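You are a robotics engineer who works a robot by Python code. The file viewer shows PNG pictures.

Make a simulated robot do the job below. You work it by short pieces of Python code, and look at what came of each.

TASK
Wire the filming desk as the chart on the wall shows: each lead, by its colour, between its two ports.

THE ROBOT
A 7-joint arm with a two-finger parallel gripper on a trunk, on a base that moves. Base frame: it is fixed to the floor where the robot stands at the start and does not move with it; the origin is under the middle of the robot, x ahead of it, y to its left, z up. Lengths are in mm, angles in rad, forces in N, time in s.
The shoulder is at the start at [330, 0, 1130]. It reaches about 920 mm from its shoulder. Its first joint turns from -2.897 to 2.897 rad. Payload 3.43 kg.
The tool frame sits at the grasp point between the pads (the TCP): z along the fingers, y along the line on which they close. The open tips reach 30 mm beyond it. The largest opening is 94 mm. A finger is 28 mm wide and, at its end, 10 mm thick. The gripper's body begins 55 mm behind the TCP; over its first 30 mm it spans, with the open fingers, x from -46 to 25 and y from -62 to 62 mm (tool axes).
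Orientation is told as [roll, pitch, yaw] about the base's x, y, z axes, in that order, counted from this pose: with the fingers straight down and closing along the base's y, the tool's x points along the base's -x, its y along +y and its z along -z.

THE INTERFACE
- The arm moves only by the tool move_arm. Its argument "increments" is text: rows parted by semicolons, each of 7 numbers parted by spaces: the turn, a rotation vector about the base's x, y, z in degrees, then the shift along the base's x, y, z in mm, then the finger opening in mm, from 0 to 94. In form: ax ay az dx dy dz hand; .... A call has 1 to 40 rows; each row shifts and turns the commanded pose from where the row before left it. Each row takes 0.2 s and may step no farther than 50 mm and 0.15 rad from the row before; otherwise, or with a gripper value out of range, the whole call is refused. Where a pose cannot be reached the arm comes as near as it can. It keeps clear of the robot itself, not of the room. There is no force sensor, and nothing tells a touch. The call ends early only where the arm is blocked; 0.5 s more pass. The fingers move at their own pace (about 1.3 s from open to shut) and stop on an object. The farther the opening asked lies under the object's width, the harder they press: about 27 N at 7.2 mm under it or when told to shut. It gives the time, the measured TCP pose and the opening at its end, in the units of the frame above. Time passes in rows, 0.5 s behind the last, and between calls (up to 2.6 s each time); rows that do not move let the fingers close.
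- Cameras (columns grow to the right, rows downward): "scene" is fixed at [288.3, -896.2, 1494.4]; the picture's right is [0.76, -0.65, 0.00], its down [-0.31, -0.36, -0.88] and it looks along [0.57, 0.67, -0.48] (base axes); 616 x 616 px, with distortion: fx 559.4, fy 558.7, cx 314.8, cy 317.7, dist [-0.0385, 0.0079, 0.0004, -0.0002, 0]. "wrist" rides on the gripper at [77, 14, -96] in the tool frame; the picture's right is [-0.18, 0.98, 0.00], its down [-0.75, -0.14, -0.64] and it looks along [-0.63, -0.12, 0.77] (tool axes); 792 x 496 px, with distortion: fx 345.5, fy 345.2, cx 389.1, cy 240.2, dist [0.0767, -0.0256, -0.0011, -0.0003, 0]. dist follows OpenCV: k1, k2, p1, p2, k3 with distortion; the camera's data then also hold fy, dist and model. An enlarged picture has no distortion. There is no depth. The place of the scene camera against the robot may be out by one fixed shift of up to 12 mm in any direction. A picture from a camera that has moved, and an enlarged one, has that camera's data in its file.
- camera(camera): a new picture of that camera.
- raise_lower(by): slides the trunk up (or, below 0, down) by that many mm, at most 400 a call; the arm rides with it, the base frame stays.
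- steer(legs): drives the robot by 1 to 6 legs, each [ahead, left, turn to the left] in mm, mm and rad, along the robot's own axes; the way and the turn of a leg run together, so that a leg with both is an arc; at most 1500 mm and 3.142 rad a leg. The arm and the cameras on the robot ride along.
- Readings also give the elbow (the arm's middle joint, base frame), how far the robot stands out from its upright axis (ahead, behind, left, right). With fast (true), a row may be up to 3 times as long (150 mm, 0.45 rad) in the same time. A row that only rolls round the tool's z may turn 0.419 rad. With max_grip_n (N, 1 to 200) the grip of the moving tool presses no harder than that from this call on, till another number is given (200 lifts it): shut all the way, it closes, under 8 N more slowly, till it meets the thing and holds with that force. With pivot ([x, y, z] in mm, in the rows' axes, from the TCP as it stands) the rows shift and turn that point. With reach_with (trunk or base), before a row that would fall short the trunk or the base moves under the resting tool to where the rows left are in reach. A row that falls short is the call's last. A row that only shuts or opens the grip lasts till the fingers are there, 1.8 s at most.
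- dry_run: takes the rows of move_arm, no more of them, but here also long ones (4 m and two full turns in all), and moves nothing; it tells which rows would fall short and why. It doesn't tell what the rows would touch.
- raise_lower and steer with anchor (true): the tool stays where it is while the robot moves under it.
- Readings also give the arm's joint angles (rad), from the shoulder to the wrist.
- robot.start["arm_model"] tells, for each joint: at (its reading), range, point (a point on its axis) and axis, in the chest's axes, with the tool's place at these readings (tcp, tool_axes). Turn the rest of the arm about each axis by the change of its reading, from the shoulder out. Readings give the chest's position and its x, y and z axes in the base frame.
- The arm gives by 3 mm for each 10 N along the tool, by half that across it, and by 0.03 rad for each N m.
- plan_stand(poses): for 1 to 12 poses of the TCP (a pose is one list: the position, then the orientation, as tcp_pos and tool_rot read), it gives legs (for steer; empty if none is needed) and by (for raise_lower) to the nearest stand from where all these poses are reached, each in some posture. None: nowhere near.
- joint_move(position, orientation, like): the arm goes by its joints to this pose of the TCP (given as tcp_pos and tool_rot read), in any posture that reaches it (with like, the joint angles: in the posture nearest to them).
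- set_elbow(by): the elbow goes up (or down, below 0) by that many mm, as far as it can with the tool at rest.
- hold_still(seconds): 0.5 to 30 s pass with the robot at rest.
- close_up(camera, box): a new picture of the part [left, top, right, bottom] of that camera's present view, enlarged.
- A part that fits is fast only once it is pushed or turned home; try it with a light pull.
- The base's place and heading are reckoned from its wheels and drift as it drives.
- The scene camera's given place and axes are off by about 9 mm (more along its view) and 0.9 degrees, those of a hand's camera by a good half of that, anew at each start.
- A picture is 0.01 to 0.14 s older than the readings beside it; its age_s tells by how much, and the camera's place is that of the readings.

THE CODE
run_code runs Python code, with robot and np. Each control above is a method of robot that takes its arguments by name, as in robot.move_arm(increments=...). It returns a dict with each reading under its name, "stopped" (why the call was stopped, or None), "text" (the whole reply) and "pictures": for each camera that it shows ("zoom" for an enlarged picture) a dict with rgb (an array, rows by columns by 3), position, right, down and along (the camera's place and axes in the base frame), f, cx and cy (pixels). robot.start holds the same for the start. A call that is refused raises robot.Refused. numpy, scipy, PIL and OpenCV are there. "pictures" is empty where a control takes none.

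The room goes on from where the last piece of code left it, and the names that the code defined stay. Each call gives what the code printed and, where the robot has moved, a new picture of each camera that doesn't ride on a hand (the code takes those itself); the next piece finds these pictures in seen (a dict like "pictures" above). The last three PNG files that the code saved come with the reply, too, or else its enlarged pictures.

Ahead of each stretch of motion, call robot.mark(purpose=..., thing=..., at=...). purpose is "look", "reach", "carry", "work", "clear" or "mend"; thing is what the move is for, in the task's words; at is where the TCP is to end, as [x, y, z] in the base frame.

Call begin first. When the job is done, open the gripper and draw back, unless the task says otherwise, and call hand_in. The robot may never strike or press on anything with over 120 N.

Request:
begin()

```text
The code runs in /workdir/runs/start0.
time_s: 0.0
tcp_pos: [447.0, -477.7, 1132.2]
tool_rot: [-0.001, -0.001, -0.001]
gripper_width: 94.1
joint angles: [2.143, 1.909, -1.398, 1.447, -1.251, 1.773, 2.508]
elbow: [172.8, -312.5, 1257.5]
trunk travel left (down, up): [-325.0, 285.0]
robot x, y, heading: [-3.7, -2.1, -0.003]
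stands out: [546.0, 450.0, 290.0, 581.0]
chest position: [329.7, 0.4, 1130.1]
chest axes: [[1.0, 0.0, -0.0001], [0.0, 1.0, 0.0001], [0.0001, -0.0001, 1.0]]
at 0 s; pictures: scene
```

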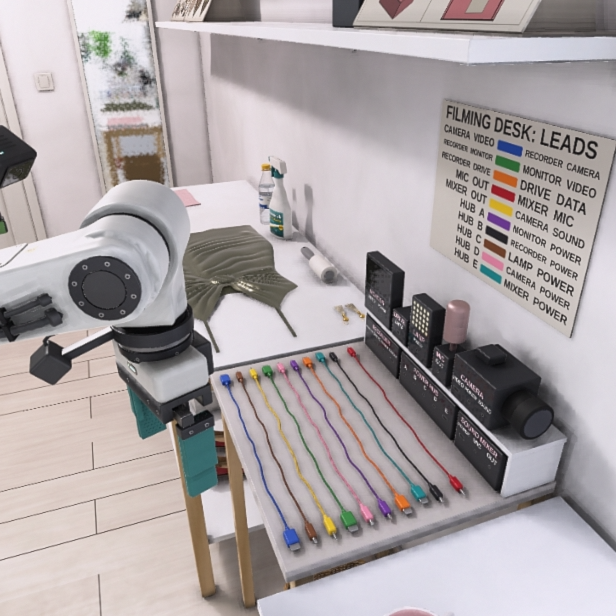

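```python
from PIL import Image
print({k:(v if k not in('pictures',) else None) for k,v in robot.start.items()})
p=robot.start['pictures']['scene']
print({k:v for k,v in p.items() if k!='rgb'})
r=robot.close_up(camera='scene',box=[420,90,616,345]); Image.fromarray(r['pictures']['zoom']['rgb']).save('a.png')
r=robot.close_up(camera='scene',box=[350,240,570,510]); Image.fromarray(r['pictures']['zoom']['rgb']).save('b.png')
r=robot.close_up(camera='scene',box=[200,330,500,600]); Image.fromarray(r['pictures']['zoom']['rgb']).save('c.png')
print(r['text'])
print({k:v for k,v in r['pictures']['zoom'].items() if k!='rgb'})
```

```text
{'stopped': None, 'text': 'time_s: 0.0\ntcp_pos: [447.0, -477.7, 1132.2]\ntool_rot: [-0.001, -0.001, -0.001]\ngripper_width: 94.1\njoint angles: [2.143, 1.909, -1.398, 1.447, -1.251, 1.773, 2.508]\nelbow: [172.8, -312.5, 1257.5]\ntrunk travel left (down, up): [-325.0, 285.0]\nrobot x, y, heading: [-3.7, -2.1, -0.003]\nstands out: [546.0, 450.0, 290.0, 581.0]\nchest position: [329.7, 0.4, 1130.1]\nchest axes: [[1.0, 0.0, -0.0001], [0.0, 1.0, 0.0001], [0.0001, -0.0001, 1.0]]', 'time_s': 0.0, 'tcp_pos': [447.0, -477.7, 1132.2], 'tool_rot': [-0.001, -0.001, -0.001], 'gripper_width': 94.1, 'joint angles': [2.143, 1.909, -1.398, 1.447, -1.251, 1.773, 2.508], 'elbow': [172.8, -312.5, 1257.5], 'trunk travel left (down, up)': [-325.0, 285.0], 'robot x, y, heading': [-3.7, -2.1, -0.003], 'stands out': [546.0, 450.0, 290.0, 581.0], 'chest position': [329.7, 0.4, 1130.1], 'chest axes': [[1.0, 0.0, -0.0001], [0.0, 1.0, 0.0001], [0.0001, -0.0001, 1.0]], 'pictures': None, 'arm_model': {'at': [2.14396, 1.90956, -1.39783, 1.4474, -1.25053, 1.77273, 2.50874], 'range': [[-2.86234, 2.86234], [-1.15192, 2.16421], [-2.56563, 2.56563], [0.03491, 2.56563], [-2.86234, 2.86234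], [-2.00713, 2.00713], [-3.00197, 3.00197]], 'point': [[-0.1, 0.1, 100.2], [-0.1, 0.1, 0.2], [-57.0, -88.1, 37.2], [-157.6, -312.1, 129.7], [-97.6, -400.4, 162.6], [117.3, -478.1, 207.7], [117.3, -478.3, 137.7]], 'axis': [[0.0001, -0.0001, -1.0], [-0.8402, 0.5423, -0.0001], [-0.5115, -0.7924, 0.3324], [0.0329, 0.3685, 0.9291], [0.7891, -0.58, 0.2021], [0.5925, 0.8055, -0.0017], [0.0002, -0.0022, -1.0]], 'slides': [False, False, False, False, False, False, False], 'tcp': [117.3, -478.6, 2.7], 'tool_axes': [[-1.0, 0.0013, -0.0002], [0.0013, 1.0, -0.0022], [0.0002, -0.0022, -1.0]]}}
{'position': array([ 288.3, -896.2, 1494.4]), 'right': array([ 0.7589, -0.6512,  0.    ]), 'down': array([-0.3115, -0.3631, -0.8781]), 'along': array([ 0.5719,  0.6664, -0.4784]), 'f': 559.4, 'cx': 314.8, 'cy': 317.7, 'fy': 558.7, 'dist': array([-0.0385,  0.0079,  0.0004, -0.0002,  0.    ]), 'model': 'radial', 'age_s': 0.031}
2.03 times; it has an f, cx and cy of its own
{'position': array([ 288.3, -896.2, 1494.4]), 'right': array([ 0.7589, -0.6512,  0.    ]), 'down': array([-0.3115, -0.3631, -0.8781]), 'along': array([ 0.5719,  0.6664, -0.4784]), 'f': 1134.9, 'cx': 235.2, 'cy': 5.1, 'age_s': 0.031}
at 0 s; pictures: a.png, b.png, c.png
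```

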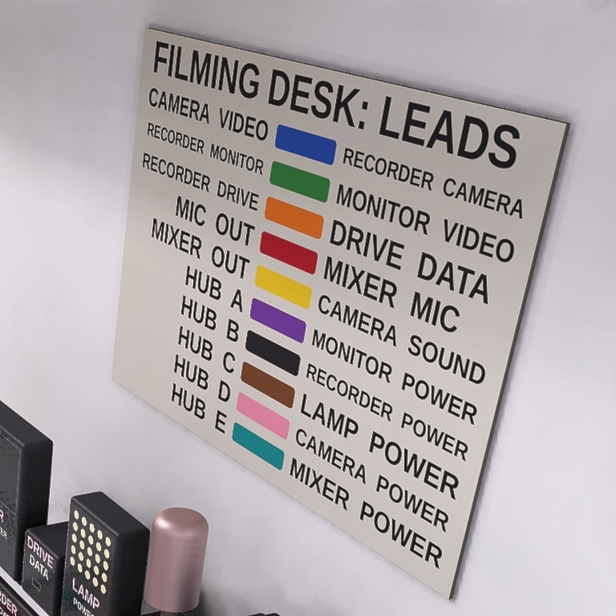

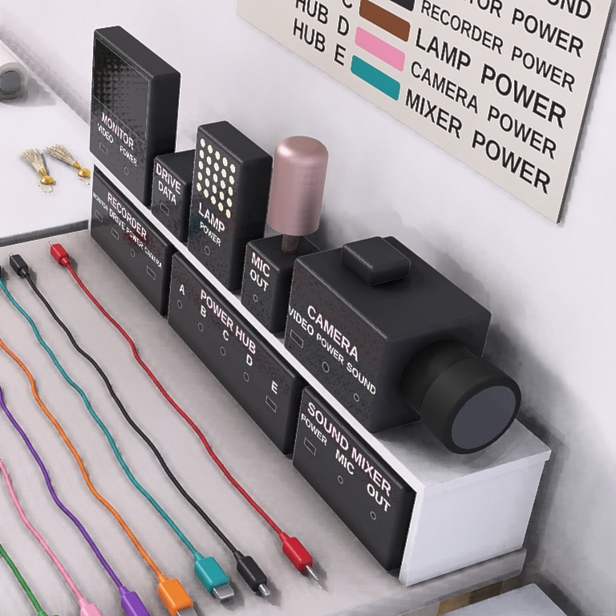

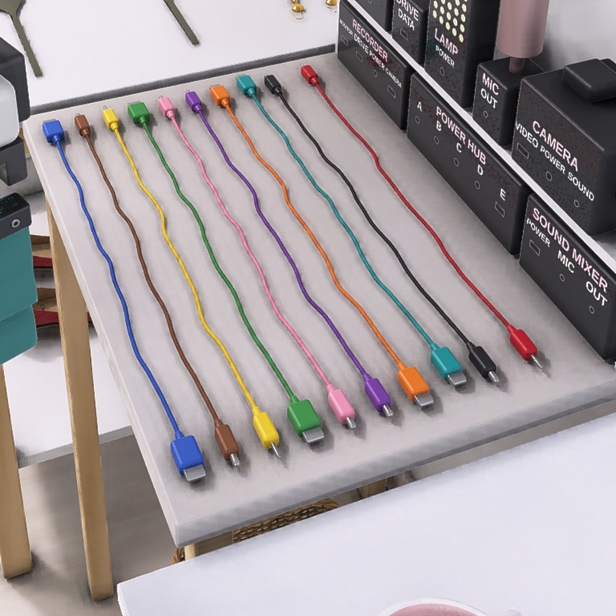

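```python
def cu(cam,box,name):
    r=robot.close_up(camera=cam,box=box); p=r['pictures']['zoom']; Image.fromarray(p['rgb']).save(name); return p
z1=cu('scene',[355,280,457,382],'a.png')
z2=cu('scene',[390,335,492,437],'b.png')
z3=cu('scene',[430,385,532,487],'c.png')
```

```text
at 0 s; pictures: a.png, b.png, c.png
```

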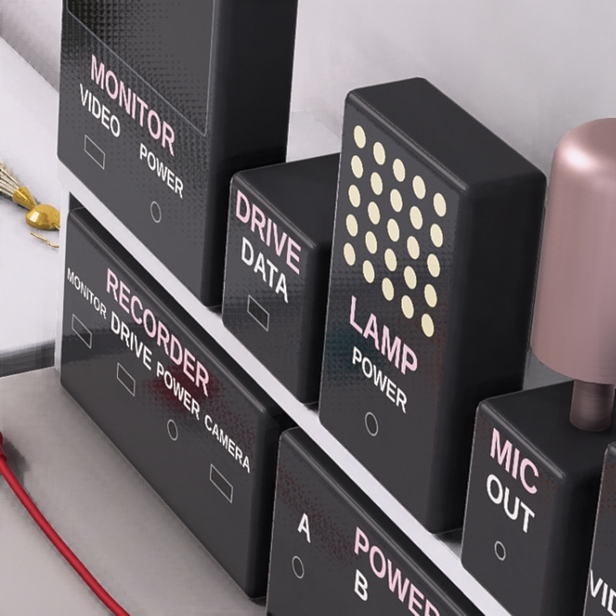

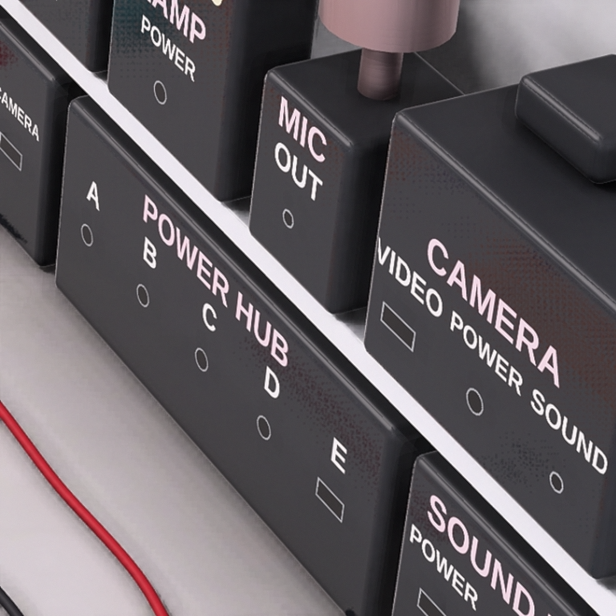

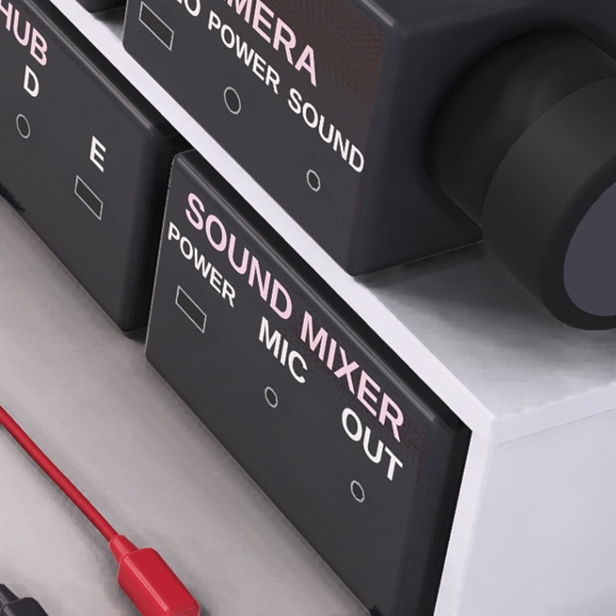

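```python
z4=cu('scene',[275,460,395,580],'a.png')
z5=cu('scene',[365,440,485,560],'b.png')
w=robot.camera(camera='wrist')['pictures']['wrist']; Image.fromarray(w['rgb']).save('c.png')
print({k:v for k,v in w.items() if k!='rgb'})
```

```text
{'position': array([ 370.9, -464.4, 1228.5]), 'right': array([ 0.1857,  0.9826, -0.0018]), 'down': array([ 0.7528, -0.141 ,  0.6431]), 'along': array([ 0.6316, -0.1208, -0.7658]), 'f': 345.5, 'cx': 389.1, 'cy': 240.2, 'fy': 345.2, 'dist': array([ 0.0767, -0.0256, -0.0011, -0.0003,  0.    ]), 'model': 'radial', 'age_s': 0.048}
at 0 s; pictures: a.png, b.png, c.png
```

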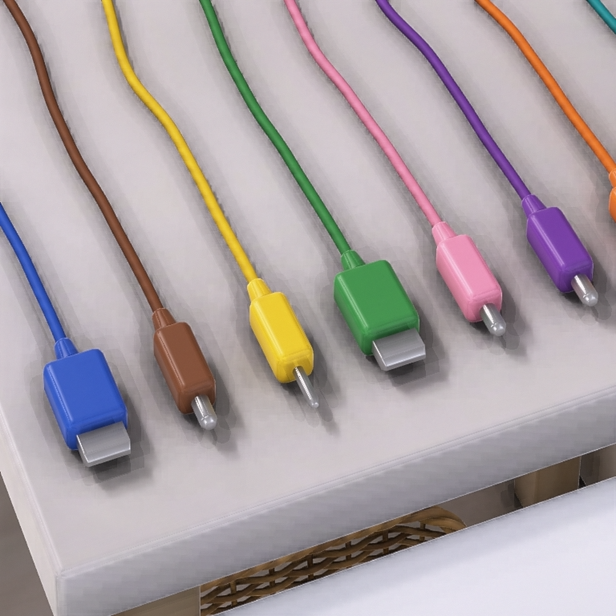

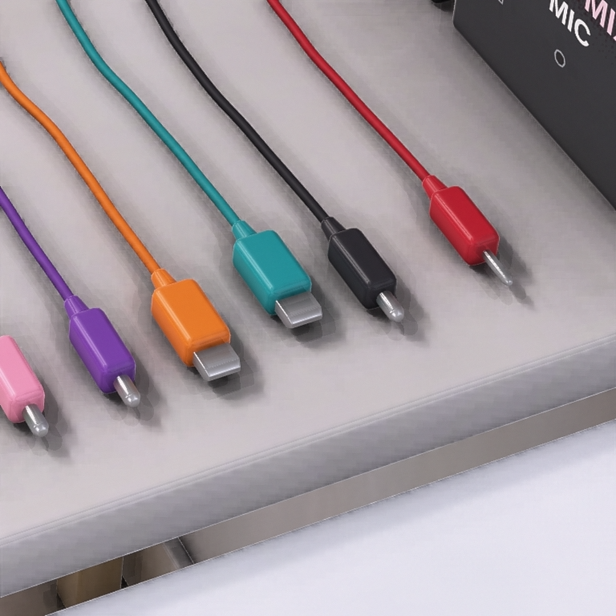

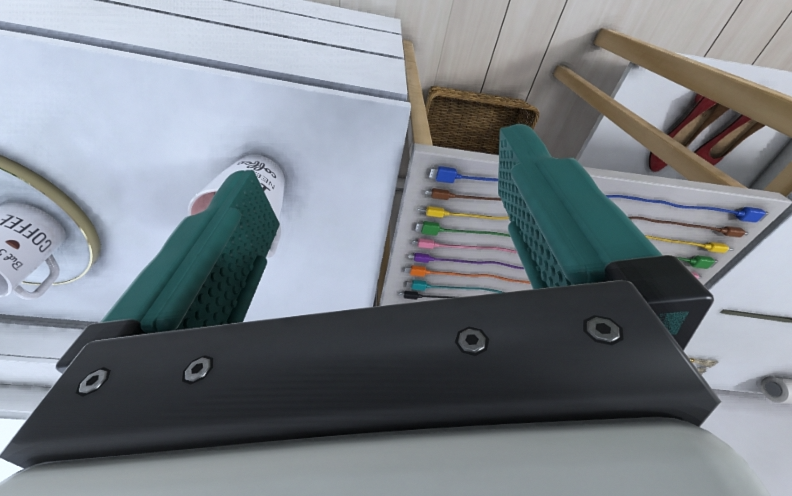

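```python
import cv2, pickle
np.set_printoptions(precision=2,suppress=True,linewidth=160)
def ray(p,uv):
    uv=np.array(uv,float).reshape(-1,2)
    K=np.array([[p['f'],0,p['cx']],[0,p.get('fy',p['f']),p['cy']],[0,0,1]])
    if 'dist' in p and p['dist'] is not None:
        n=cv2.undistortPoints(uv.reshape(-1,1,2),K,np.array(p['dist'],float)).reshape(-1,2)
    else:
        n=(uv-[p['cx'],p['cy']])/[p['f'],p.get('fy',p['f'])]
    d=n[:,:1]*p['right']+n[:,1:]*p['down']+p['along']
    d/=np.linalg.norm(d,axis=1,keepdims=True)
    return d[0] if len(d)==1 else d
def tri(obs):
    A=np.zeros((3,3));b=np.zeros(3)
    for p,uv in obs:
        d=ray(p,uv);M=np.eye(3)-np.outer(d,d);A+=M;b+=M@p['position']
    X=np.linalg.solve(A,b)
    res=[np.linalg.norm(np.cross(X-p['position'],ray(p,uv))) for p,uv in obs]
    return X,np.array(res)
def onplane(p,uv,ax,val):
    d=ray(p,uv); t=(val-p['position'][ax])/d[...,ax]
    return p['position']+d*np.array(t)[...,None]
S=robot.start['pictures']['scene']
for n,a,b in [('blue',(291,538),(446,175)),('brown',(310,530),(440,194)),('yellow',(329,524),(436,212)),('green',(348,519),(432,229)),('orange',(402,503),(420,272)),('teal',(418,494),(416,285)),('blueF',(226,380),(749,214)),('brownF',(240,377),(732,231)),('yellowF',(254,373),(717,248)),('greenF',(268,371),(702,262))]:
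    print(n,tri([(S,a),(w,b)]))
zf=cu('wrist',[150,100,650,350],'a.png')
z6=cu('scene',[210,335,300,425],'b.png')
z7=cu('scene',[280,320,370,410],'c.png')
```

```text
blue (array([ 635.49, -430.41,  790.34]), array([6.43, 6.43]))
brown (array([ 663.67, -441.61,  795.16]), array([7.32, 7.32]))
yellow (array([ 695.85, -450.45,  792.8 ]), array([6.57, 6.57]))
green (array([ 728.79, -460.17,  789.73]), array([5.14, 5.14]))
orange (array([ 821.99, -492.31,  788.43]), array([3.16, 3.16]))
teal (array([ 847.7 , -502.93,  797.27]), array([4.94, 4.94]))
blueF (array([834.97,  61.59, 735.43]), array([1.75, 1.75]))
brownF (array([861.79,  41.83, 742.83]), array([1.32, 1.32]))
yellowF (array([889.45,  23.32, 751.87]), array([1.02, 1.02]))
greenF (array([919.99,   9.47, 752.31]), array([0.11, 0.11]))
at 0 s; pictures: a.png, b.png, c.png
```

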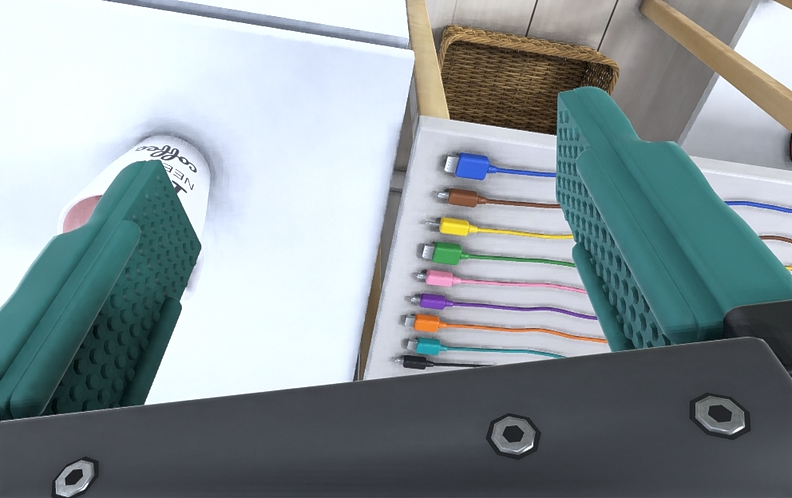

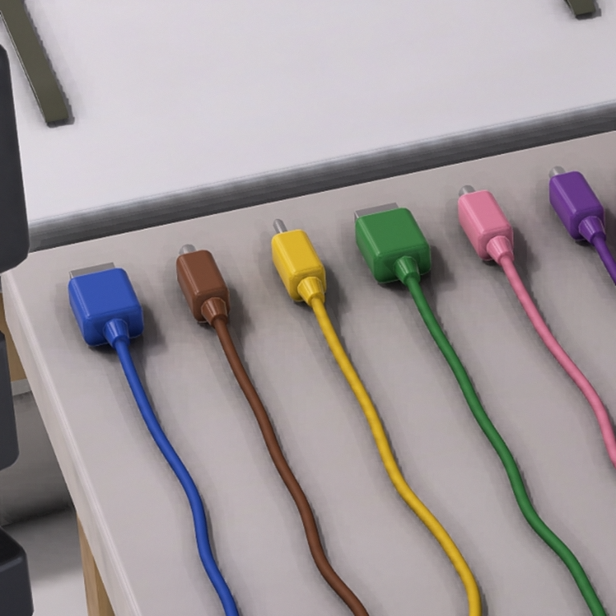

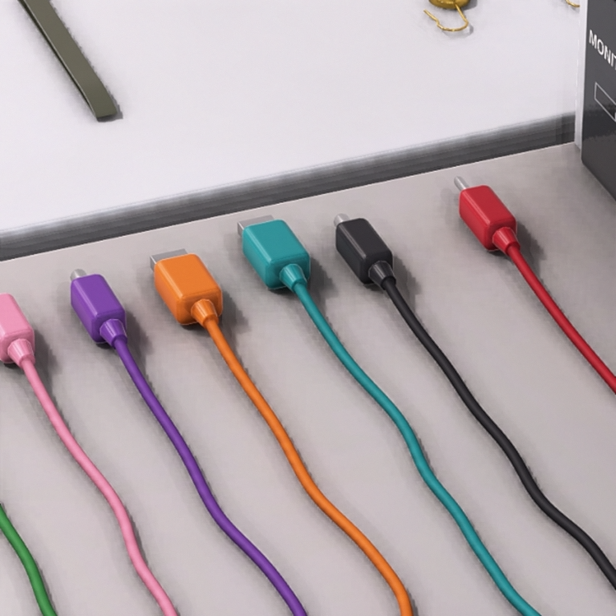

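```python
Z=790
for n,uv in [('blue',(291,538)),('brown',(310,530)),('yellow',(329,524)),('green',(348,519)),('pink',(367,512)),('purple',(383,507)),('orange',(402,503)),('teal',(418,494)),('black',(435,491)),('red',(455,483)),('blueF',(226,380)),('brownF',(240,377)),('yellowF',(254,373)),('greenF',(268,371)),('redF',(351,352))]:
    print(n,onplane(S,uv,2,Z))
print('desk corners',[onplane(S,uv,2,Z-10) for uv in [(287,573),(211,372),(556,484)]])
print('rack base', onplane(z1,(62,385),2,Z-10),onplane(z1,(250,595),2,Z-10),onplane(z2,(57,285),2,Z-10),onplane(z3,(146,358),2,Z-10),onplane(S,(503,496),2,Z-10),onplane(S,(555,481),2,Z-10))
print('wrist', [onplane(w,uv,2,Z) for uv in [(446,175),(749,214),(416,285),(702,262)]])
z8=cu('scene',[230,440,616,616],'a.png')
z9=cu('wrist',[600,150,792,300],'b.png')
z10=cu('wrist',[370,140,530,310],'c.png')
```

```text
blue [ 642.79 -427.23  790.  ]
brown [ 674.73 -434.53  790.  ]
yellow [ 704.99 -445.05  790.  ]
green [ 734.54 -457.31  790.  ]
pink [ 767.59 -466.93  790.  ]
purple [ 794.76 -476.58  790.  ]
orange [ 824.58 -491.13  790.  ]
teal [ 859.65 -495.47  790.  ]
black [ 886.48 -509.86  790.  ]
red [ 926.92 -520.7   790.  ]
blueF [797.27  -4.91 790.  ]
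brownF [827.04 -15.23 790.  ]
yellowF [859.56 -22.49 790.  ]
greenF [888.01 -36.38 790.  ]
redF [1084.77  -99.66  790.  ]
desk corners [array([ 604.41, -465.72,  780.  ]), array([795.8 ,  56.67, 780.  ]), array([1066.73, -632.92,  780.  ])]
rack base [1149.11  -84.07  780.  ] [1095.53 -235.02  780.  ] [1089.69 -249.1   780.  ] [1015.27 -453.69  780.  ] [ 972.95 -587.48  780.  ] [1072.07 -628.1   780.  ]
wrist [array([ 628.29, -431.41,  790.  ]), array([781.8 ,   1.37, 790.  ]), array([ 848.61, -504.66,  790.  ]), array([876.39, -28.17, 790.  ])]
at 0 s; pictures: a.png, b.png, c.png
```

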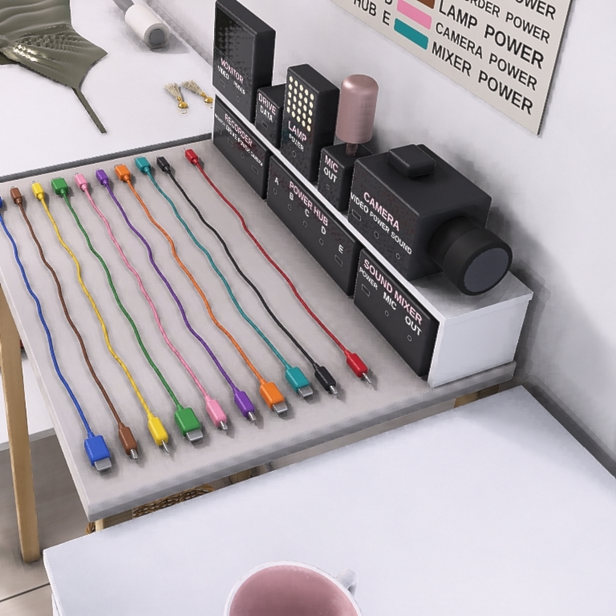

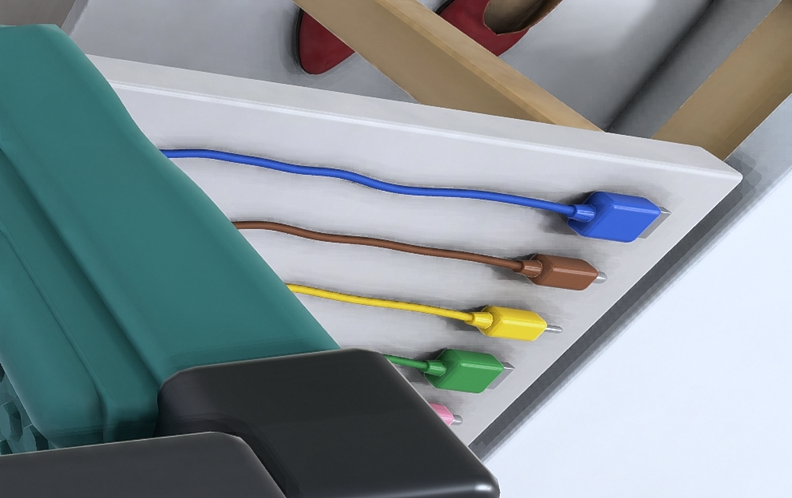

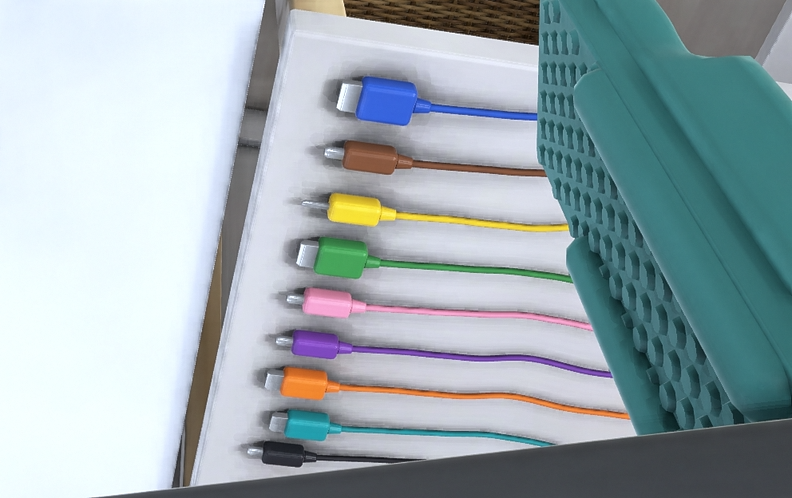

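```python
th=np.radians(-19.4)
U=np.array([np.cos(th),np.sin(th),0]);V=np.array([-np.sin(th),np.cos(th),0]);W=np.array([0,0,1.])
RD=np.stack([U,V,W],1)
def d_(X): return np.array(X)@RD
def b_(X): return RD@np.array(X,float)
def onface(p,uv,u0):
    d=d_(ray(p,uv));o=d_(p['position']);return o+d*(u0-o[0])/d[0]
print([d_(x) for x in [onplane(z1,(62,385),2,Z-10),onplane(z1,(250,595),2,Z-10),onplane(z2,(57,285),2,Z-10),onplane(z3,(146,358),2,Z-10),onplane(S,(503,496),2,Z-10),onplane(S,(555,481),2,Z-10)]])
print('corners',[d_(onplane(S,uv,2,Z-10)) for uv in [(287,573),(211,372),(556,484)]])
ports_px={'MON_VIDEO':(z1,(94.5,151.5)),'MON_POWER':(z1,(155.5,211.5)),'DRIVE_DATA':(z1,(258.5,313)),'LAMP_POWER':(z1,(372,423.5)),'MIC_OUT':(z1,(500.5,550.5)),
'CAM_VIDEO':(z2,(398,326)),'CAM_POWER':(z2,(474.5,401)),'CAM_SOUND':(z2,(556.5,482.5)),
'REC_MON':(z1,(82,331)),'REC_DRIVE':(z1,(126,379)),'REC_POWER':(z1,(172.5,430)),'REC_CAM':(z1,(221.5,483.5)),
'HUB_A':(z2,(87,235)),'HUB_B':(z2,(142.5,295.5)),'HUB_C':(z2,(201.5,359.5)),'HUB_D':(z2,(264,427)),'HUB_E':(z2,(329.5,499.5)),
'MIX_POWER':(z3,(191,309)),'MIX_MIC':(z3,(271,397)),'MIX_OUT':(z3,(357.5,491))}
P0={}
for k,(p,uv) in ports_px.items():
    P0[k]=onface(p,uv,1111);print(k,P0[k])
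for n,uv in [('blue',(291,538)),('brown',(310,530)),('yellow',(329,524)),('green',(348,519)),('pink',(367,512)),('purple',(383,507)),('orange',(402,503)),('teal',(418,494)),('black',(435,491)),('red',(455,483)),('blueF',(226,380)),('brownF',(240,377)),('yellowF',(254,373)),('greenF',(268,371)),('redF',(351,352))]:
    print(n,d_(onplane(S,uv,2,Z)))
print('blue plug top',[d_(onplane(z4,uv,2,Z+4)) for uv in [(46,361),(101,349),(124,412),(70,426)]], 'pin',[d_(onplane(z4,uv,2,Z)) for uv in [(78,436),(121,424),(130,450),(87,462)]])
print('brown top',[d_(onplane(z4,uv,2,Z+4)) for uv in [(156,330),(186,322),(211,380),(182,388)]])
print('tops',[onface(z1,uv,1111) for uv in [(72,208),(62,385),(60,160),(345,92),(232,176)]], onface(S,(367,252),1111), onface(z2,(397,110),1111))
print('shoulder',d_([330,0,1130]),'tcp',d_([447,-477.7,1132]),'cam',d_(S['position']))
```

```text
[array([1111.79,  302.39,  780.  ]), array([1111.39,  142.21,  780.  ]), array([1110.56,  126.99,  780.  ]), array([1108.33,  -90.7 ,  780.  ]), array([1112.85, -230.94,  780.  ]), array([1219.83, -236.33,  780.  ])]
corners [array([ 724.79, -238.52,  780.  ]), array([731.79, 317.79, 780.  ]), array([1216.39, -242.66,  780.  ])]
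MON_VIDEO [1111.    283.47  896.6 ]
MON_POWER [1111.    231.9   896.08]
DRIVE_DATA [1111.    151.97  895.21]
LAMP_POWER [1111.     73.    894.83]
MIC_OUT [1111.     -6.86  893.81]
CAM_VIDEO [1111.    -68.38  893.18]
CAM_POWER [1111.   -107.96  892.86]
CAM_SOUND [1111.   -147.77  892.2 ]
REC_MON [1111.    285.88  814.74]
REC_DRIVE [1111.    246.9   814.31]
REC_POWER [1111.    207.64  813.76]
REC_CAM [1111.    168.3   813.32]
HUB_A [1111.    110.5   812.55]
HUB_B [1111.     71.14  812.15]
HUB_C [1111.     31.55  811.85]
HUB_D [1111.     -8.06  811.67]
HUB_E [1111.    -47.34  810.86]
MIX_POWER [1111.   -104.77  810.42]
MIX_MIC [1111.   -146.29  809.73]
MIX_OUT [1111.   -188.13  809.39]
blue [ 748.21 -189.46  790.  ]
brown [ 780.76 -185.74  790.  ]
yellow [ 812.79 -185.61  790.  ]
green [ 844.73 -187.36  790.  ]
pink [ 879.11 -185.46  790.  ]
purple [ 907.94 -185.53  790.  ]
orange [ 940.9  -189.35  790.  ]
teal [ 975.42 -181.79  790.  ]
black [1005.51 -186.46  790.  ]
red [1047.25 -183.25  790.  ]
blueF [753.64 260.19 790.  ]
brownF [785.15 260.35 790.  ]
yellowF [818.23 264.3  790.  ]
greenF [849.68 260.64 790.  ]
redF [1056.28  266.31  790.  ]
blue plug top [array([ 740.9 , -175.42,  794.  ]), array([ 758.  , -177.23,  794.  ]), array([ 756.7, -201.6,  794. ]), array([ 740.05, -200.5 ,  794.  ])] pin [array([ 742.09, -201.61,  790.  ]), array([ 755.47, -202.21,  790.  ]), array([ 754.83, -211.86,  790.  ]), array([ 741.59, -211.22,  790.  ])]
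brown top [array([ 776.18, -176.56,  794.  ]), array([ 785.89, -177.04,  794.  ]), array([ 785.14, -200.17,  794.  ]), array([ 775.93, -199.74,  794.  ])]
tops [array([1111.  ,  299.97,  863.49]), array([1111.  ,  300.86,  781.04]), array([1111.  ,  312.4 ,  878.89]), array([1111.  ,  108.83, 1002.64]), array([1111.  ,  177.71,  937.64])] [1111.    315.56 1017.27] [1111.    -53.25  961.72]
shoulder [ 311.26  109.61 1130.  ] tcp [ 580.29 -302.1  1132.  ] cam [ 569.61 -749.55 1494.4 ]
at 0 s; pictures: none, as the robot has not moved
```

```python
g1=cu('scene',[10,280,250,520],'a.png')
g2=cu('wrist',[100,150,340,345],'b.png')
g3=cu('wrist',[470,110,730,310],'c.png')
```

```text
at 0 s; pictures: a.png, b.png, c.png
```

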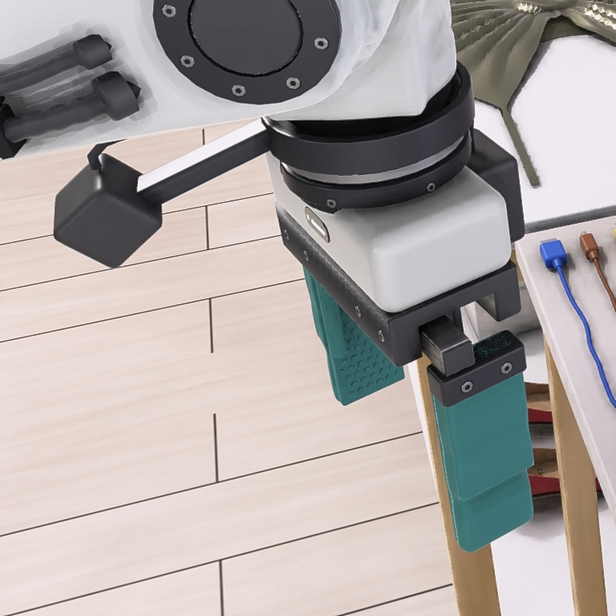

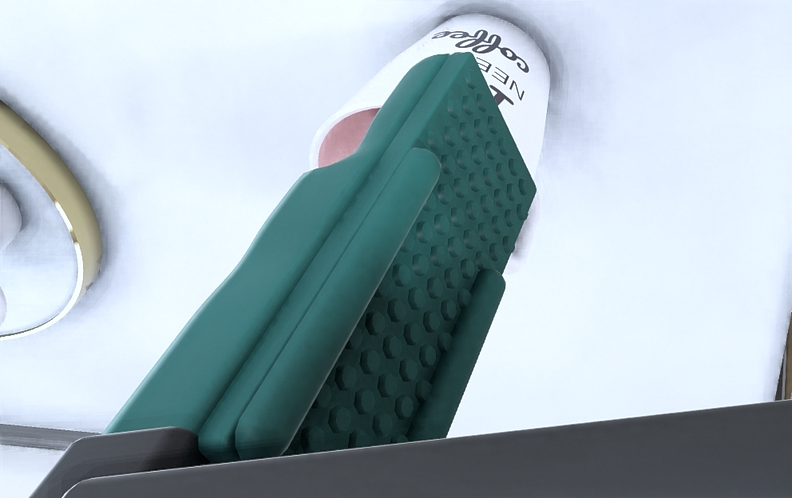

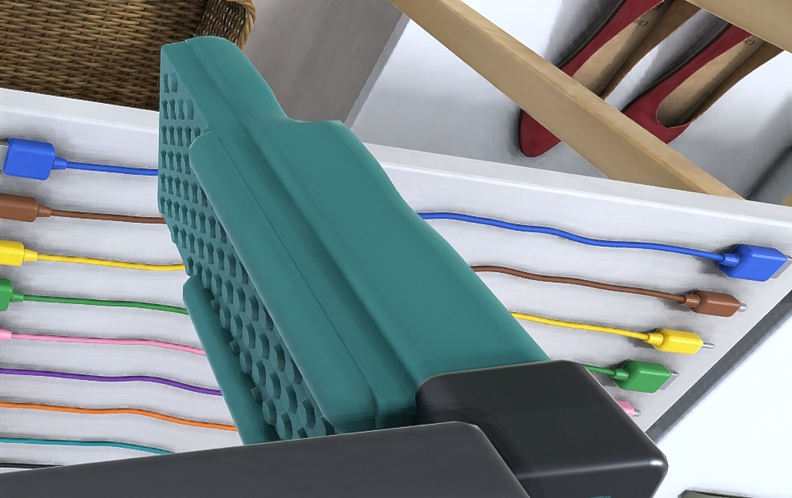

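```python
from scipy.spatial.transform import Rotation as Rot
R0=np.diag([-1.,1,-1])
def Rtool(rpy): return Rot.from_euler('xyz',rpy).as_matrix()@R0
T0=np.array(robot.start['tcp_pos']);Rt0=Rtool(robot.start['tool_rot'])
def intool(p,uv,ax,val,T=T0,R=Rt0):
    o=R.T@(p['position']-T);d=R.T@ray(p,uv);return o+d*(val-o[ax])/d[ax]
print('cam in tool',Rt0.T@(w['position']-T0),[Rt0.T@w[k] for k in('right','down','along')])
print('left finger',[intool(g2,uv,1,-47) for uv in [(471,52),(537,189),(420,148),(490,268)]])
print('right finger',[intool(g3,uv,1,47) for uv in [(161,45),(159,207),(205,132),(190,277)]])
print('right finger profile x=14',[intool(g3,uv,0,14) for uv in [(161,45),(235,42),(290,118),(343,122),(385,172),(420,215),(545,355),(420,385)]])
print('rail x=25',[intool(w,uv,0,25) for uv in [(90,341),(628,281),(720,403),(1,456),(30,468),(700,425)]])
print('scene: finger y=-57',[intool(g1,uv,1,-57) for uv in [(462,552),(533,520),(455,502),(535,468),(442,408),(526,372)]])
print('scene: body y=-45',[intool(g1,uv,1,-45) for uv in [(397,366),(521,310),(390,315),(516,262),(385,255),(510,205)]])
print('scene: motor y=-18',[intool(g1,uv,1,-18) for uv in [(524,238),(518,160)]])
print('scene: cam y=0',[intool(g1,uv,1,2) for uv in [(115,268),(55,232),(100,195),(162,226)]])
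print('scene: flange y=0',[intool(g1,uv,1,0) for uv in [(472,100),(268,130),(455,20)]])
```

```text
cam in tool [ 76.02  13.13 -96.39] [array([-0.18,  0.98,  0.  ]), array([-0.75, -0.14, -0.64]), array([-0.63, -0.12,  0.77])]
left finger [array([ 24.15, -47.  ,  17.43]), array([ -0.69, -47.  ,  17.16]), array([ 23.16, -47.  ,  -5.22]), array([  2.42, -47.  ,  -4.98])]
right finger [array([11.84, 47.  , 42.78]), array([-19.72,  47.  ,  42.37]), array([ 9.7 , 47.  , 16.58]), array([-19.76,  47.  ,  20.64])]
right finger profile x=14 [array([14.  , 45.86, 38.1 ]), array([14.  , 56.23, 34.59]), array([14.  , 55.77,  9.3 ]), array([14.  , 61.27,  6.16]), array([14.  , 61.15, -6.45]), array([ 14.  ,  60.95, -15.65]), array([ 14.  ,  61.31, -38.62]), array([ 14.  ,  49.99, -40.31])]
rail x=25 [array([ 25.  , -58.96, -53.05]), array([ 25.  ,  44.92, -54.39]), array([ 25.  ,  45.1 , -74.95]), array([ 25.  , -59.04, -74.13]), array([ 25.  , -51.91, -76.26]), array([ 25.  ,  41.43, -77.32])]
scene: finger y=-57 [array([  2.52, -57.  ,  33.66]), array([-27.58, -57.  ,  37.4 ]), array([  2.33, -57.  ,   8.9 ]), array([-30.86, -57.  ,  13.  ]), array([  1.92, -57.  , -34.72]), array([-31.55, -57.  , -32.52])]
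scene: body y=-45 [array([ 10.54, -45.  , -50.31]), array([-38.58, -45.  , -49.85]), array([ 10.03, -45.  , -71.79]), array([-38.7 , -45.  , -70.97]), array([  8.38, -45.  , -95.45]), array([-38.81, -45.  , -95.  ])]
scene: motor y=-18 [array([-57.35, -18.  , -59.  ]), array([-58.27, -18.  , -93.22])]
scene: cam y=0 [array([ 78.73,   2.  , -97.54]), array([  92.37,    2.  , -117.44]), array([  77.3,    2. , -124.7]), array([  61.93,    2.  , -106.37])]
scene: flange y=0 [array([ -51.77,    0.  , -113.3 ]), array([  23.09,    0.  , -128.66]), array([ -48.92,    0.  , -146.72])]
at 0 s; pictures: none, as the robot has not moved
```

```python
from scipy.optimize import least_squares
AM=robot.start['arm_model'];q0=np.array(AM['at']);AX=np.array(AM['axis']);AX/=np.linalg.norm(AX,axis=1,keepdims=True);PT=np.array(AM['point']);RG=np.array(AM['range'])
def fk(q):
    R=np.eye(3);t=np.zeros(3);pts=[];axs=[]
    for i in range(7):
        pts.append(R@PT[i]+t);axs.append(R@AX[i])
        Ri=Rot.from_rotvec(AX[i]*(q[i]-q0[i])).as_matrix()
        t=t+R@(PT[i]-Ri@PT[i]);R=R@Ri
    return R@np.array(AM['tcp'])+t,R@np.array(AM['tool_axes']).T,np.array(pts),np.array(axs)
def Rd(yaw,tilt,roll=0): # desk-frame tool orientation; plug axis horizontal along yaw
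    return Rot.from_euler('z',yaw,degrees=True).as_matrix()@Rot.from_euler('x',roll,degrees=True).as_matrix()@Rot.from_euler('y',-tilt,degrees=True).as_matrix()@R0
def ik(p,R,q,n=60):
    q=q.copy()
    for k in range(n):
        t,Rr,pts,axs=fk(q)
        e=np.r_[(p-t)/300,Rot.from_matrix(R@Rr.T).as_rotvec()]
        J=np.vstack([np.cross(axs,t-pts).T/300,axs.T])
        Jp=J.T@np.linalg.inv(J@J.T+1e-3*np.eye(6))
        mid=RG.mean(1);h=(RG[:,1]-RG[:,0])/2
        g=-((q-mid)/h)**5/h*0.3
        dq=Jp@e+(np.eye(7)-Jp@J)@g
        dq*=min(1,0.3/np.abs(dq).max())
        q=np.clip(q+dq,RG[:,0],RG[:,1])
    return q,np.linalg.norm(e),pts[3]
poses=[((1082,-188,838),0),((1082,286,838),0),((1082,283,920),0),((1082,-148,920),0),((1082,50,838),0),((1050,247,815),90),((1050,-170,815),-90),((750,247,815),90),((750,-170,815),-90)]
for sh in [(450,45,1130),(450,45,1230),(500,45,1200)]:
    print(sh)
    q,_,_=ik(np.array([900,-100,1000])-sh,Rd(0,30),q0,150)
    for p,y in poses:
        qq,e,el=ik(np.array(p)-sh,Rd(y,30),q,100)
        print(p,y,qq,round(e,3),el+sh)
```

```text
(450, 45, 1130)
(1082, -188, 838) 0 [ 0.9   0.9  -0.72  1.25 -2.48  1.42  2.99] 0.0 [ 660.62 -179.87  920.36]
(1082, 286, 838) 0 [-0.25  0.68 -0.09  1.52 -2.86  1.62  3.  ] 0.672 [703.41 113.12 865.34]
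(1082, 283, 920) 0 [-0.21  0.81 -0.15  1.55 -2.86  1.79  3.  ] 0.672 [737.68 110.94 902.39]
(1082, -148, 920) 0 [ 0.75  0.91 -0.5   1.4  -2.59  1.67  3.  ] 0.031 [ 691.2  -156.75  930.  ]
(1082, 50, 838) 0 [ 0.27  0.63 -0.22  1.6  -2.86  1.67  3.  ] 0.22 [690.44 -12.35 851.11]
(1050, 247, 815) 90 [ 0.39  1.19 -1.38  0.98 -1.53  1.24  2.05] 0.0 [784.96 -52.18 998.58]
(1050, -170, 815) -90 [-0.84  1.36  1.76  2.32 -2.86  1.11  2.96] 1.814 [ 714.8   288.2  1031.36]
(750, 247, 815) 90 [ 0.91  0.84 -1.59  2.16 -2.    1.46  2.73] 0.0 [ 647.89 -149.89  881.55]
(750, -170, 815) -90 [ 1.95 -0.62 -1.09  2.57 -2.86  1.76  3.  ] 1.31 [556.24 220.91 819.03]
(450, 45, 1230)
(1082, -188, 838) 0 [ 0.89  0.8  -0.77  1.1  -2.5   1.21  2.91] 0.0 [ 648.49 -160.99  991.16]
(1082, 286, 838) 0 [-0.33  0.57  0.03  1.41 -2.86  1.38  3.  ] 0.648 [669.76 118.02 937.99]
(1082, 283, 920) 0 [-0.26  0.65 -0.07  1.51 -2.86  1.58  3.  ] 0.665 [696.19 112.18 958.37]
(1082, -148, 920) 0 [ 0.81  0.8  -0.62  1.33 -2.59  1.46  3.  ] 0.003 [ 662.69 -148.68  993.09]
(1082, 50, 838) 0 [ 0.29  0.52 -0.26  1.46 -2.86  1.43  3.  ] 0.201 [658.28  -6.64 925.33]
(1050, 247, 815) 90 [ 0.31  1.04 -1.31  0.78 -1.61  1.16  1.87] 0.0 [ 769.47  -19.94 1049.39]
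(1050, -170, 815) -90 [-0.29  1.25  1.87  0.79 -2.1  -0.92  1.31] 0.0 [ 794.18  111.34 1103.21]
(750, 247, 815) 90 [ 0.08 -0.08 -0.22  2.08 -2.61  1.88  1.9 ] 0.0 [459.05  52.39 857.5 ]
(750, -170, 815) -90 [ 2.76 -1.15 -0.62  2.33 -2.75  0.06  1.17] 1.506 [ 761.46  145.16 1051.41]
(500, 45, 1200)
(1082, -188, 838) 0 [ 0.99  0.68 -0.7   1.4  -2.57  1.41  2.9 ] 0.0 [ 659.13 -155.31  929.03]
(1082, 286, 838) 0 [-0.42  0.46  0.12  1.69 -2.86  1.55  3.  ] 0.713 [683.02 122.43 884.72]
(1082, 283, 920) 0 [-0.29  0.58 -0.05  1.76 -2.86  1.75  3.  ] 0.722 [722.9  114.33 909.47]
(1082, -148, 920) 0 [ 0.89  0.72 -0.59  1.57 -2.61  1.63  3.  ] 0.006 [ 684.76 -149.17  941.09]
(1082, 50, 838) 0 [ 0.32  0.41 -0.25  1.72 -2.86  1.59  3.  ] 0.219 [676.02  -3.13 875.08]
(1050, 247, 815) 90 [ 0.49  1.04 -1.43  1.14 -1.66  1.17  2.1 ] 0.0 [ 802.84  -72.91 1017.58]
(1050, -170, 815) -90 [-0.84  1.26  1.9   2.26 -2.86  1.06  2.98] 1.619 [ 751.79  282.82 1062.07]
(750, 247, 815) 90 [-0.49 -0.16  0.28  2.26 -2.55  1.92  2.05] 0.0 [485.38  25.88 828.09]
(750, -170, 815) -90 [ 2.64 -1.15 -0.62  2.52 -2.86  0.39  1.65] 1.178 [ 797.2   181.86 1021.42]
at 0 s; pictures: none, as the robot has not moved
```

```python
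def margin(q): return np.minimum(q-RG[:,0],RG[:,1]-q)
def ik3(p,R,q,q3,n=60):
    q=q.copy();q[2]=q3;idx=[0,1,3,4,5,6]
    for k in range(n):
        t,Rr,pts,axs=fk(q)
        e=np.r_[(p-t)/300,Rot.from_matrix(R@Rr.T).as_rotvec()]
        if np.linalg.norm(e)<1e-4:break
        J=np.vstack([np.cross(axs,t-pts).T/300,axs.T])[:,idx]
        dq=J.T@np.linalg.solve(J@J.T+1e-4*np.eye(6),e)
        dq*=min(1,0.3/np.abs(dq).max());q[idx]+=dq
    return q,np.linalg.norm(e),pts[3]
qf=np.array([0.6,1.2,-1.4,1.4,1.6,-1.5,0.0])
for sh in [(450,45,1200),(450,45,1130)]:
  for q3 in (-1.0,-1.5,-2.0):
    print(sh,q3)
    for p,y in poses:
        qq,e,el=ik3(np.array(p)-sh,Rd(y,30),qf,q3)
        print(p,y,qq,round(e,3),(el+sh).round(),margin(qq).min().round(2))
print(robot.plan_stand(poses=[list(b_(p))+list(Rot.from_matrix(RD@Rd(y,30)@R0).as_euler('xyz')) for p,y in poses])['text'])
```

```text
(450, 45, 1200) -1.0
(1082, -188, 838) 0 [ 0.89  0.78 -1.    1.42  0.58 -1.33  0.15] 0.0 [ 647. -150.  950.] 0.68
(1082, 286, 838) 0 [ 0.03  0.78 -1.    1.33  0.23 -1.46  0.94] 0.0 [727.  69. 952.] 0.54
(1082, 283, 920) 0 [ 0.06  0.89 -1.    1.46  0.32 -1.64  0.95] 0.0 [752.  59. 982.] 0.37
(1082, -148, 920) 0 [ 0.87  0.85 -1.    1.6   0.62 -1.51  0.29] 0.0 [ 662. -159.  972.] 0.49
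(1082, 50, 838) 0 [ 0.54  0.64 -1.    1.6   0.29 -1.47  0.54] 0.0 [671. -50. 916.] 0.53
(1050, 247, 815) 90 [ 0.28  0.86 -1.    1.3   1.11 -1.44 -0.85] 0.0 [741.  -6. 973.] 0.56
(1050, -170, 815) -90 [ 0.56  0.85 -1.    1.11  0.17 -1.77  1.79] 0.0 [713. -84. 969.] 0.24
(750, 247, 815) 90 [ 0.53 -0.08 -1.    2.33  0.45 -2.   -0.87] 0.0 [460.  76. 829.] 0.0
(750, -170, 815) -90 [ 1.2  -0.03 -1.    2.12 -0.57 -1.93  1.11] 0.0 [483.  47. 829.] 0.08
(450, 45, 1200) -1.5
(1082, -188, 838) 0 [ 1.07  1.05 -1.5   1.47  0.84 -1.1   0.43] 0.0 [ 638. -220. 1018.] 0.91
(1082, 286, 838) 0 [ 0.21  1.04 -1.5   1.4   0.54 -1.35  1.24] 0.0 [ 771.   16. 1013.] 0.65
(1082, 283, 920) 0 [ 0.24  1.19 -1.5   1.53  0.68 -1.47  1.28] 0.0 [ 794.   -2. 1064.] 0.54
(1082, -148, 920) 0 [ 1.06  1.18 -1.5   1.65  0.9  -1.22  0.59] 0.0 [ 650. -238. 1062.] 0.78
(1082, 50, 838) 0 [ 0.75  0.93 -1.5   1.65  0.54 -1.32  0.86] 0.0 [ 693. -132.  980.] 0.69
(1050, 247, 815) 90 [ 0.41  1.13 -1.5   1.32  1.48 -1.13 -0.75] 0.0 [ 774.  -55. 1045.] 0.88
(1050, -170, 815) -90 [ 0.72  1.06 -1.5   1.2   0.61 -1.7   2.06] 0.0 [ 718. -142. 1021.] 0.3
(750, 247, 815) 90 [ 1.14 -0.25 -1.5   2.3   0.28 -2.09 -1.08] 0.0 [447. 142. 840.] -0.08
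(750, -170, 815) -90 [ 1.75 -0.09 -1.5   2.11 -0.62 -1.89  1.05] 0.0 [492.  67. 830.] 0.12
(450, 45, 1200) -2.0
(1082, -188, 838) 0 [ 1.04  1.44 -2.    1.5   1.07 -0.71  0.75] 0.0 [ 664. -253. 1136.] 0.57
(1082, 286, 838) 0 [ 0.2   1.42 -2.    1.45  0.87 -1.07  1.59] 0.0 [ 814.    8. 1127.] 0.57
(1082, 283, 920) 0 [ 0.22  1.61 -2.    1.58  1.03 -1.09  1.61] 0.0 [ 820.   -3. 1201.] 0.55
(1082, -148, 920) 0 [ 1.02  1.64 -2.    1.68  1.15 -0.75  0.9 ] 0.0 [ 672. -254. 1210.] 0.53
(1082, 50, 838) 0 [ 0.74  1.39 -2.    1.69  0.78 -0.96  1.31] 0.0 [ 742. -173. 1120.] 0.57
(1050, 247, 815) 90 [ 0.33  1.49 -2.    1.3   2.04 -0.74 -0.85] 0.0 [ 810.  -41. 1154.] 0.57
(1050, -170, 815) -90 [ 0.72  1.39 -2.    1.28  1.08 -1.45  2.32] 0.0 [ 745. -167. 1117.] 0.56
(750, 247, 815) 90 [ 1.13  0.64 -2.    2.38  0.8  -1.49 -0.28] 0.0 [ 571. -131.  894.] 0.18
(750, -170, 815) -90 [ 1.8   0.55 -2.    2.23 -0.01 -2.11  1.8 ] 0.0 [ 442. -140.  877.] -0.1
(450, 45, 1130) -1.0
(1082, -188, 838) 0 [ 0.92  0.87 -1.    1.53  0.66 -1.45  0.21] 0.0 [ 656. -171.  907.] 0.55
(1082, 286, 838) 0 [ 0.05  0.87 -1.    1.44  0.31 -1.61  0.95] 0.0 [748.  62. 907.] 0.39
(1082, 283, 920) 0 [ 0.07  1.01 -1.    1.53  0.43 -1.75  0.98] 0.0 [776.  54. 949.] 0.25
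(1082, -148, 920) 0 [ 0.88  0.98 -1.    1.66  0.73 -1.61  0.37] 0.0 [ 677. -182.  941.] 0.4
(1082, 50, 838) 0 [ 0.55  0.75 -1.    1.7   0.38 -1.62  0.59] 0.0 [694. -67. 872.] 0.39
(1050, 247, 815) 90 [ 0.31  0.94 -1.    1.42  1.17 -1.54 -0.74] 0.0 [756. -21. 927.] 0.47
(1050, -170, 815) -90 [ 0.6   0.91 -1.    1.24  0.23 -1.93  1.77] 0.0 [ 721. -101.  920.] 0.08
(750, 247, 815) 90 [ 0.47  0.1  -1.    2.47  0.64 -2.13 -0.58] 0.0 [516.  46. 763.] -0.12
(750, -170, 815) -90 [ 1.12  0.15 -1.    2.25 -0.49 -2.2   1.13] 0.0 [511.  -9. 766.] -0.19
(450, 45, 1130) -1.5
(1082, -188, 838) 0 [ 1.09  1.18 -1.5   1.57  0.94 -1.17  0.49] 0.0 [ 642. -244.  993.] 0.84
(1082, 286, 838) 0 [ 0.23  1.16 -1.5   1.51  0.66 -1.45  1.28] 0.0 [791.   2. 986.] 0.56
(1082, 283, 920) 0 [ 0.26  1.35 -1.5   1.6   0.84 -1.51  1.32] 0.0 [ 810.  -11. 1050.] 0.49
(1082, -148, 920) 0 [ 1.07  1.36 -1.5   1.71  1.06 -1.24  0.65] 0.0 [ 656. -256. 1054.] 0.76
(1082, 50, 838) 0 [ 0.77  1.08 -1.5   1.75  0.68 -1.4   0.94] 0.0 [ 713. -156.  958.] 0.6
(1050, 247, 815) 90 [ 0.45  1.25 -1.5   1.44  1.56 -1.17 -0.66] 0.0 [ 785.  -74. 1016.] 0.84
(1050, -170, 815) -90 [ 0.77  1.17 -1.5   1.34  0.71 -1.82  2.08] 0.0 [ 722. -166.  988.] 0.19
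(750, 247, 815) 90 [ 0.91  0.25 -1.5   2.49  0.75 -2.02 -0.44] 0.0 [537.  -6. 771.] -0.01
(750, -170, 815) -90 [ 1.51  0.3  -1.5   2.28 -0.3  -2.28  1.36] 0.0 [494. -65. 777.] -0.27
(450, 45, 1130) -2.0
(1082, -188, 838) 0 [ 1.05  1.61 -2.    1.6   1.21 -0.72  0.77] 0.0 [ 663. -261. 1129.] 0.55
(1082, 286, 838) 0 [ 0.21  1.58 -2.    1.56  1.01 -1.09  1.61] 0.0 [ 820.    0. 1120.] 0.57
(1082, 283, 920) 0 [ 0.22  1.79 -2.    1.64  1.2  -1.08  1.59] 0.0 [ 814.   -2. 1196.] 0.37
(1082, -148, 920) 0 [ 1.02  1.83 -2.    1.73  1.34 -0.72  0.88] 0.0 [ 669. -246. 1209.] 0.34
(1082, 50, 838) 0 [ 0.74  1.59 -2.    1.79  0.93 -0.96  1.35] 0.0 [ 748. -179. 1122.] 0.57
(1050, 247, 815) 90 [ 0.35  1.64 -2.    1.4   2.13 -0.75 -0.81] 0.0 [ 810.  -51. 1141.] 0.52
(1050, -170, 815) -90 [ 0.75  1.54 -2.    1.41  1.21 -1.49  2.34] 0.0 [ 745. -181. 1104.] 0.52
(750, 247, 815) 90 [ 0.86  1.25 -2.    2.51  0.96 -1.08  0.17] 0.0 [ 703. -195.  999.] 0.05
(750, -170, 815) -90 [ 1.55  1.17 -2.    2.47  0.68 -2.06  2.47] 0.0 [ 491. -290.  972.] -0.05
legs: [[150.0, -150.0, 0.0]]
by: 0.0
at 0 s; pictures: scene
```

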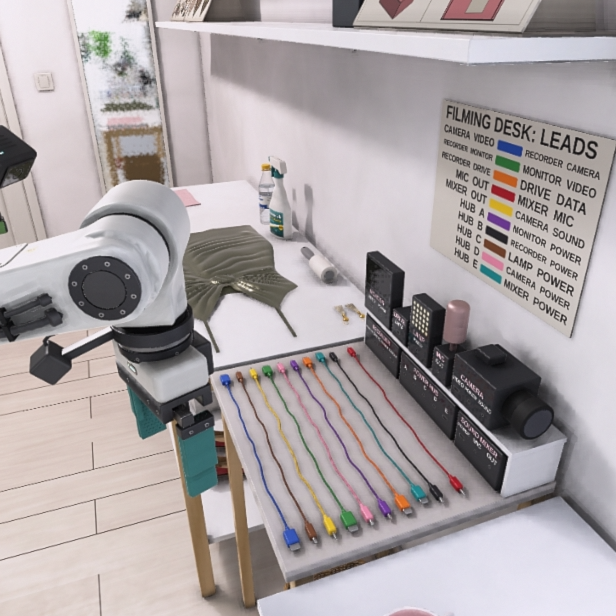

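```python
TT=27
for sh in [(400,45,1200),(400,45,1260),(430,45,1260),(430,45,1320),(430,90,1260),(400,0,1260),(460,45,1300)]:
    out=[]
    for p,y in poses:
        best=(-9,0,0)
        for q3 in np.arange(-2.2,-0.7,0.2):
            qq,e,el=ik3(np.array(p)-sh,Rd(y,TT),qf,q3)
            if e<1e-3 and (el+sh)[2]>880 and margin(qq).min()>best[0]: best=(margin(qq).min(),q3,qq[3])
        out.append('%.2f/%.1f/%.1f'%best)
    print(sh,out)
sh=np.array((420,45,1260))
for tgt in [(860,-150,980),(830,-120,1000),(800,-150,1020)]:
    qt,e,el=ik3(np.array(tgt)-sh,Rd(0,TT),qf,-1.6)
    path=np.array([fk(q0+(qt-q0)*s)[0]+sh for s in np.linspace(0,1,11)])
    d=(path[-1]-path[0]);d/=np.linalg.norm(d)
    print(qt,path.round(),np.linalg.norm(np.cross(path-path[0],d),axis=1).max())
```

```text
(400, 45, 1200) ['0.95/-1.6/1.2', '0.83/-1.6/1.1', '0.72/-1.6/1.3', '0.82/-1.6/1.4', '0.84/-1.6/1.4', '0.89/-1.6/1.0', '0.58/-1.8/0.9', '0.31/-1.8/2.3', '0.32/-2.2/2.2']
(400, 45, 1260) ['0.98/-1.4/1.0', '0.93/-1.6/1.0', '0.79/-1.6/1.2', '0.93/-1.6/1.3', '0.94/-1.6/1.3', '0.66/-1.4/0.7', '0.57/-2.0/0.6', '0.43/-2.0/2.1', '0.33/-2.2/2.1']
(430, 45, 1260) ['0.97/-1.6/1.2', '0.85/-1.6/1.2', '0.77/-1.8/1.4', '0.91/-1.6/1.5', '0.86/-1.6/1.4', '0.97/-1.6/1.0', '0.61/-1.8/1.0', '0.35/-2.2/2.2', '0.25/-1.4/1.9']
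(430, 45, 1320) ['0.98/-1.4/1.0', '0.92/-1.6/1.0', '0.81/-1.6/1.2', '0.97/-1.6/1.3', '0.97/-1.6/1.3', '0.70/-1.4/0.7', '0.58/-1.8/0.6', '0.37/-2.2/2.1', '0.44/-1.2/1.8']
(430, 90, 1260) ['1.01/-1.4/1.1', '0.83/-1.6/1.2', '0.77/-1.8/1.4', '0.94/-1.6/1.4', '0.89/-1.6/1.4', '0.96/-1.6/1.1', '0.68/-1.8/0.9', '0.31/-2.2/2.3', '0.34/-2.2/2.1']
(400, 0, 1260) ['0.99/-1.4/1.1', '0.77/-1.8/0.8', '0.81/-1.6/1.1', '0.93/-1.6/1.4', '0.92/-1.6/1.3', '-9.00/0.0/0.0', '0.66/-1.8/0.7', '0.49/-1.8/2.1', '0.25/-2.2/2.1']
(460, 45, 1300) ['0.98/-1.4/1.2', '0.85/-1.6/1.2', '0.77/-1.8/1.4', '0.90/-1.6/1.5', '0.86/-1.6/1.5', '0.97/-1.6/1.1', '0.62/-1.8/1.0', '0.24/-0.8/2.1', '0.52/-1.2/1.9']
[ 1.55  0.96 -1.6   2.28  0.79 -1.55  0.59] [[ 537. -434. 1263.]
 [ 645. -400. 1245.]
 [ 735. -357. 1260.]
 [ 802. -325. 1293.]
 [ 847. -315. 1322.]
 [ 879. -324. 1327.]
 [ 904. -336. 1295.]
 [ 923. -331. 1227.]
 [ 927. -296. 1139.]
 [ 908. -231. 1050.]
 [ 860. -150.  980.]] 274.54059587079405
[ 1.57  0.92 -1.6   2.42  0.78 -1.66  0.66] [[ 537. -434. 1263.]
 [ 647. -397. 1243.]
 [ 738. -349. 1258.]
 [ 803. -312. 1292.]
 [ 845. -297. 1323.]
 [ 874. -303. 1329.]
 [ 897. -311. 1297.]
 [ 911. -301. 1231.]
 [ 910. -262. 1146.]
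 [ 884. -196. 1063.]
 [ 830. -120. 1000.]] 275.47104797989806
[ 1.7   1.03 -1.6   2.48  0.9  -1.6   0.65] [[ 537. -434. 1263.]
 [ 642. -395. 1247.]
 [ 728. -347. 1264.]
 [ 789. -312. 1300.]
 [ 827. -300. 1333.]
 [ 853. -308. 1341.]
 [ 872. -320. 1312.]
 [ 883. -316. 1248.]
 [ 880. -282. 1165.]
 [ 854. -222. 1083.]
 [ 800. -150. 1020.]] 271.84205238671115
at 0 s; pictures: none, as the robot has not moved
```

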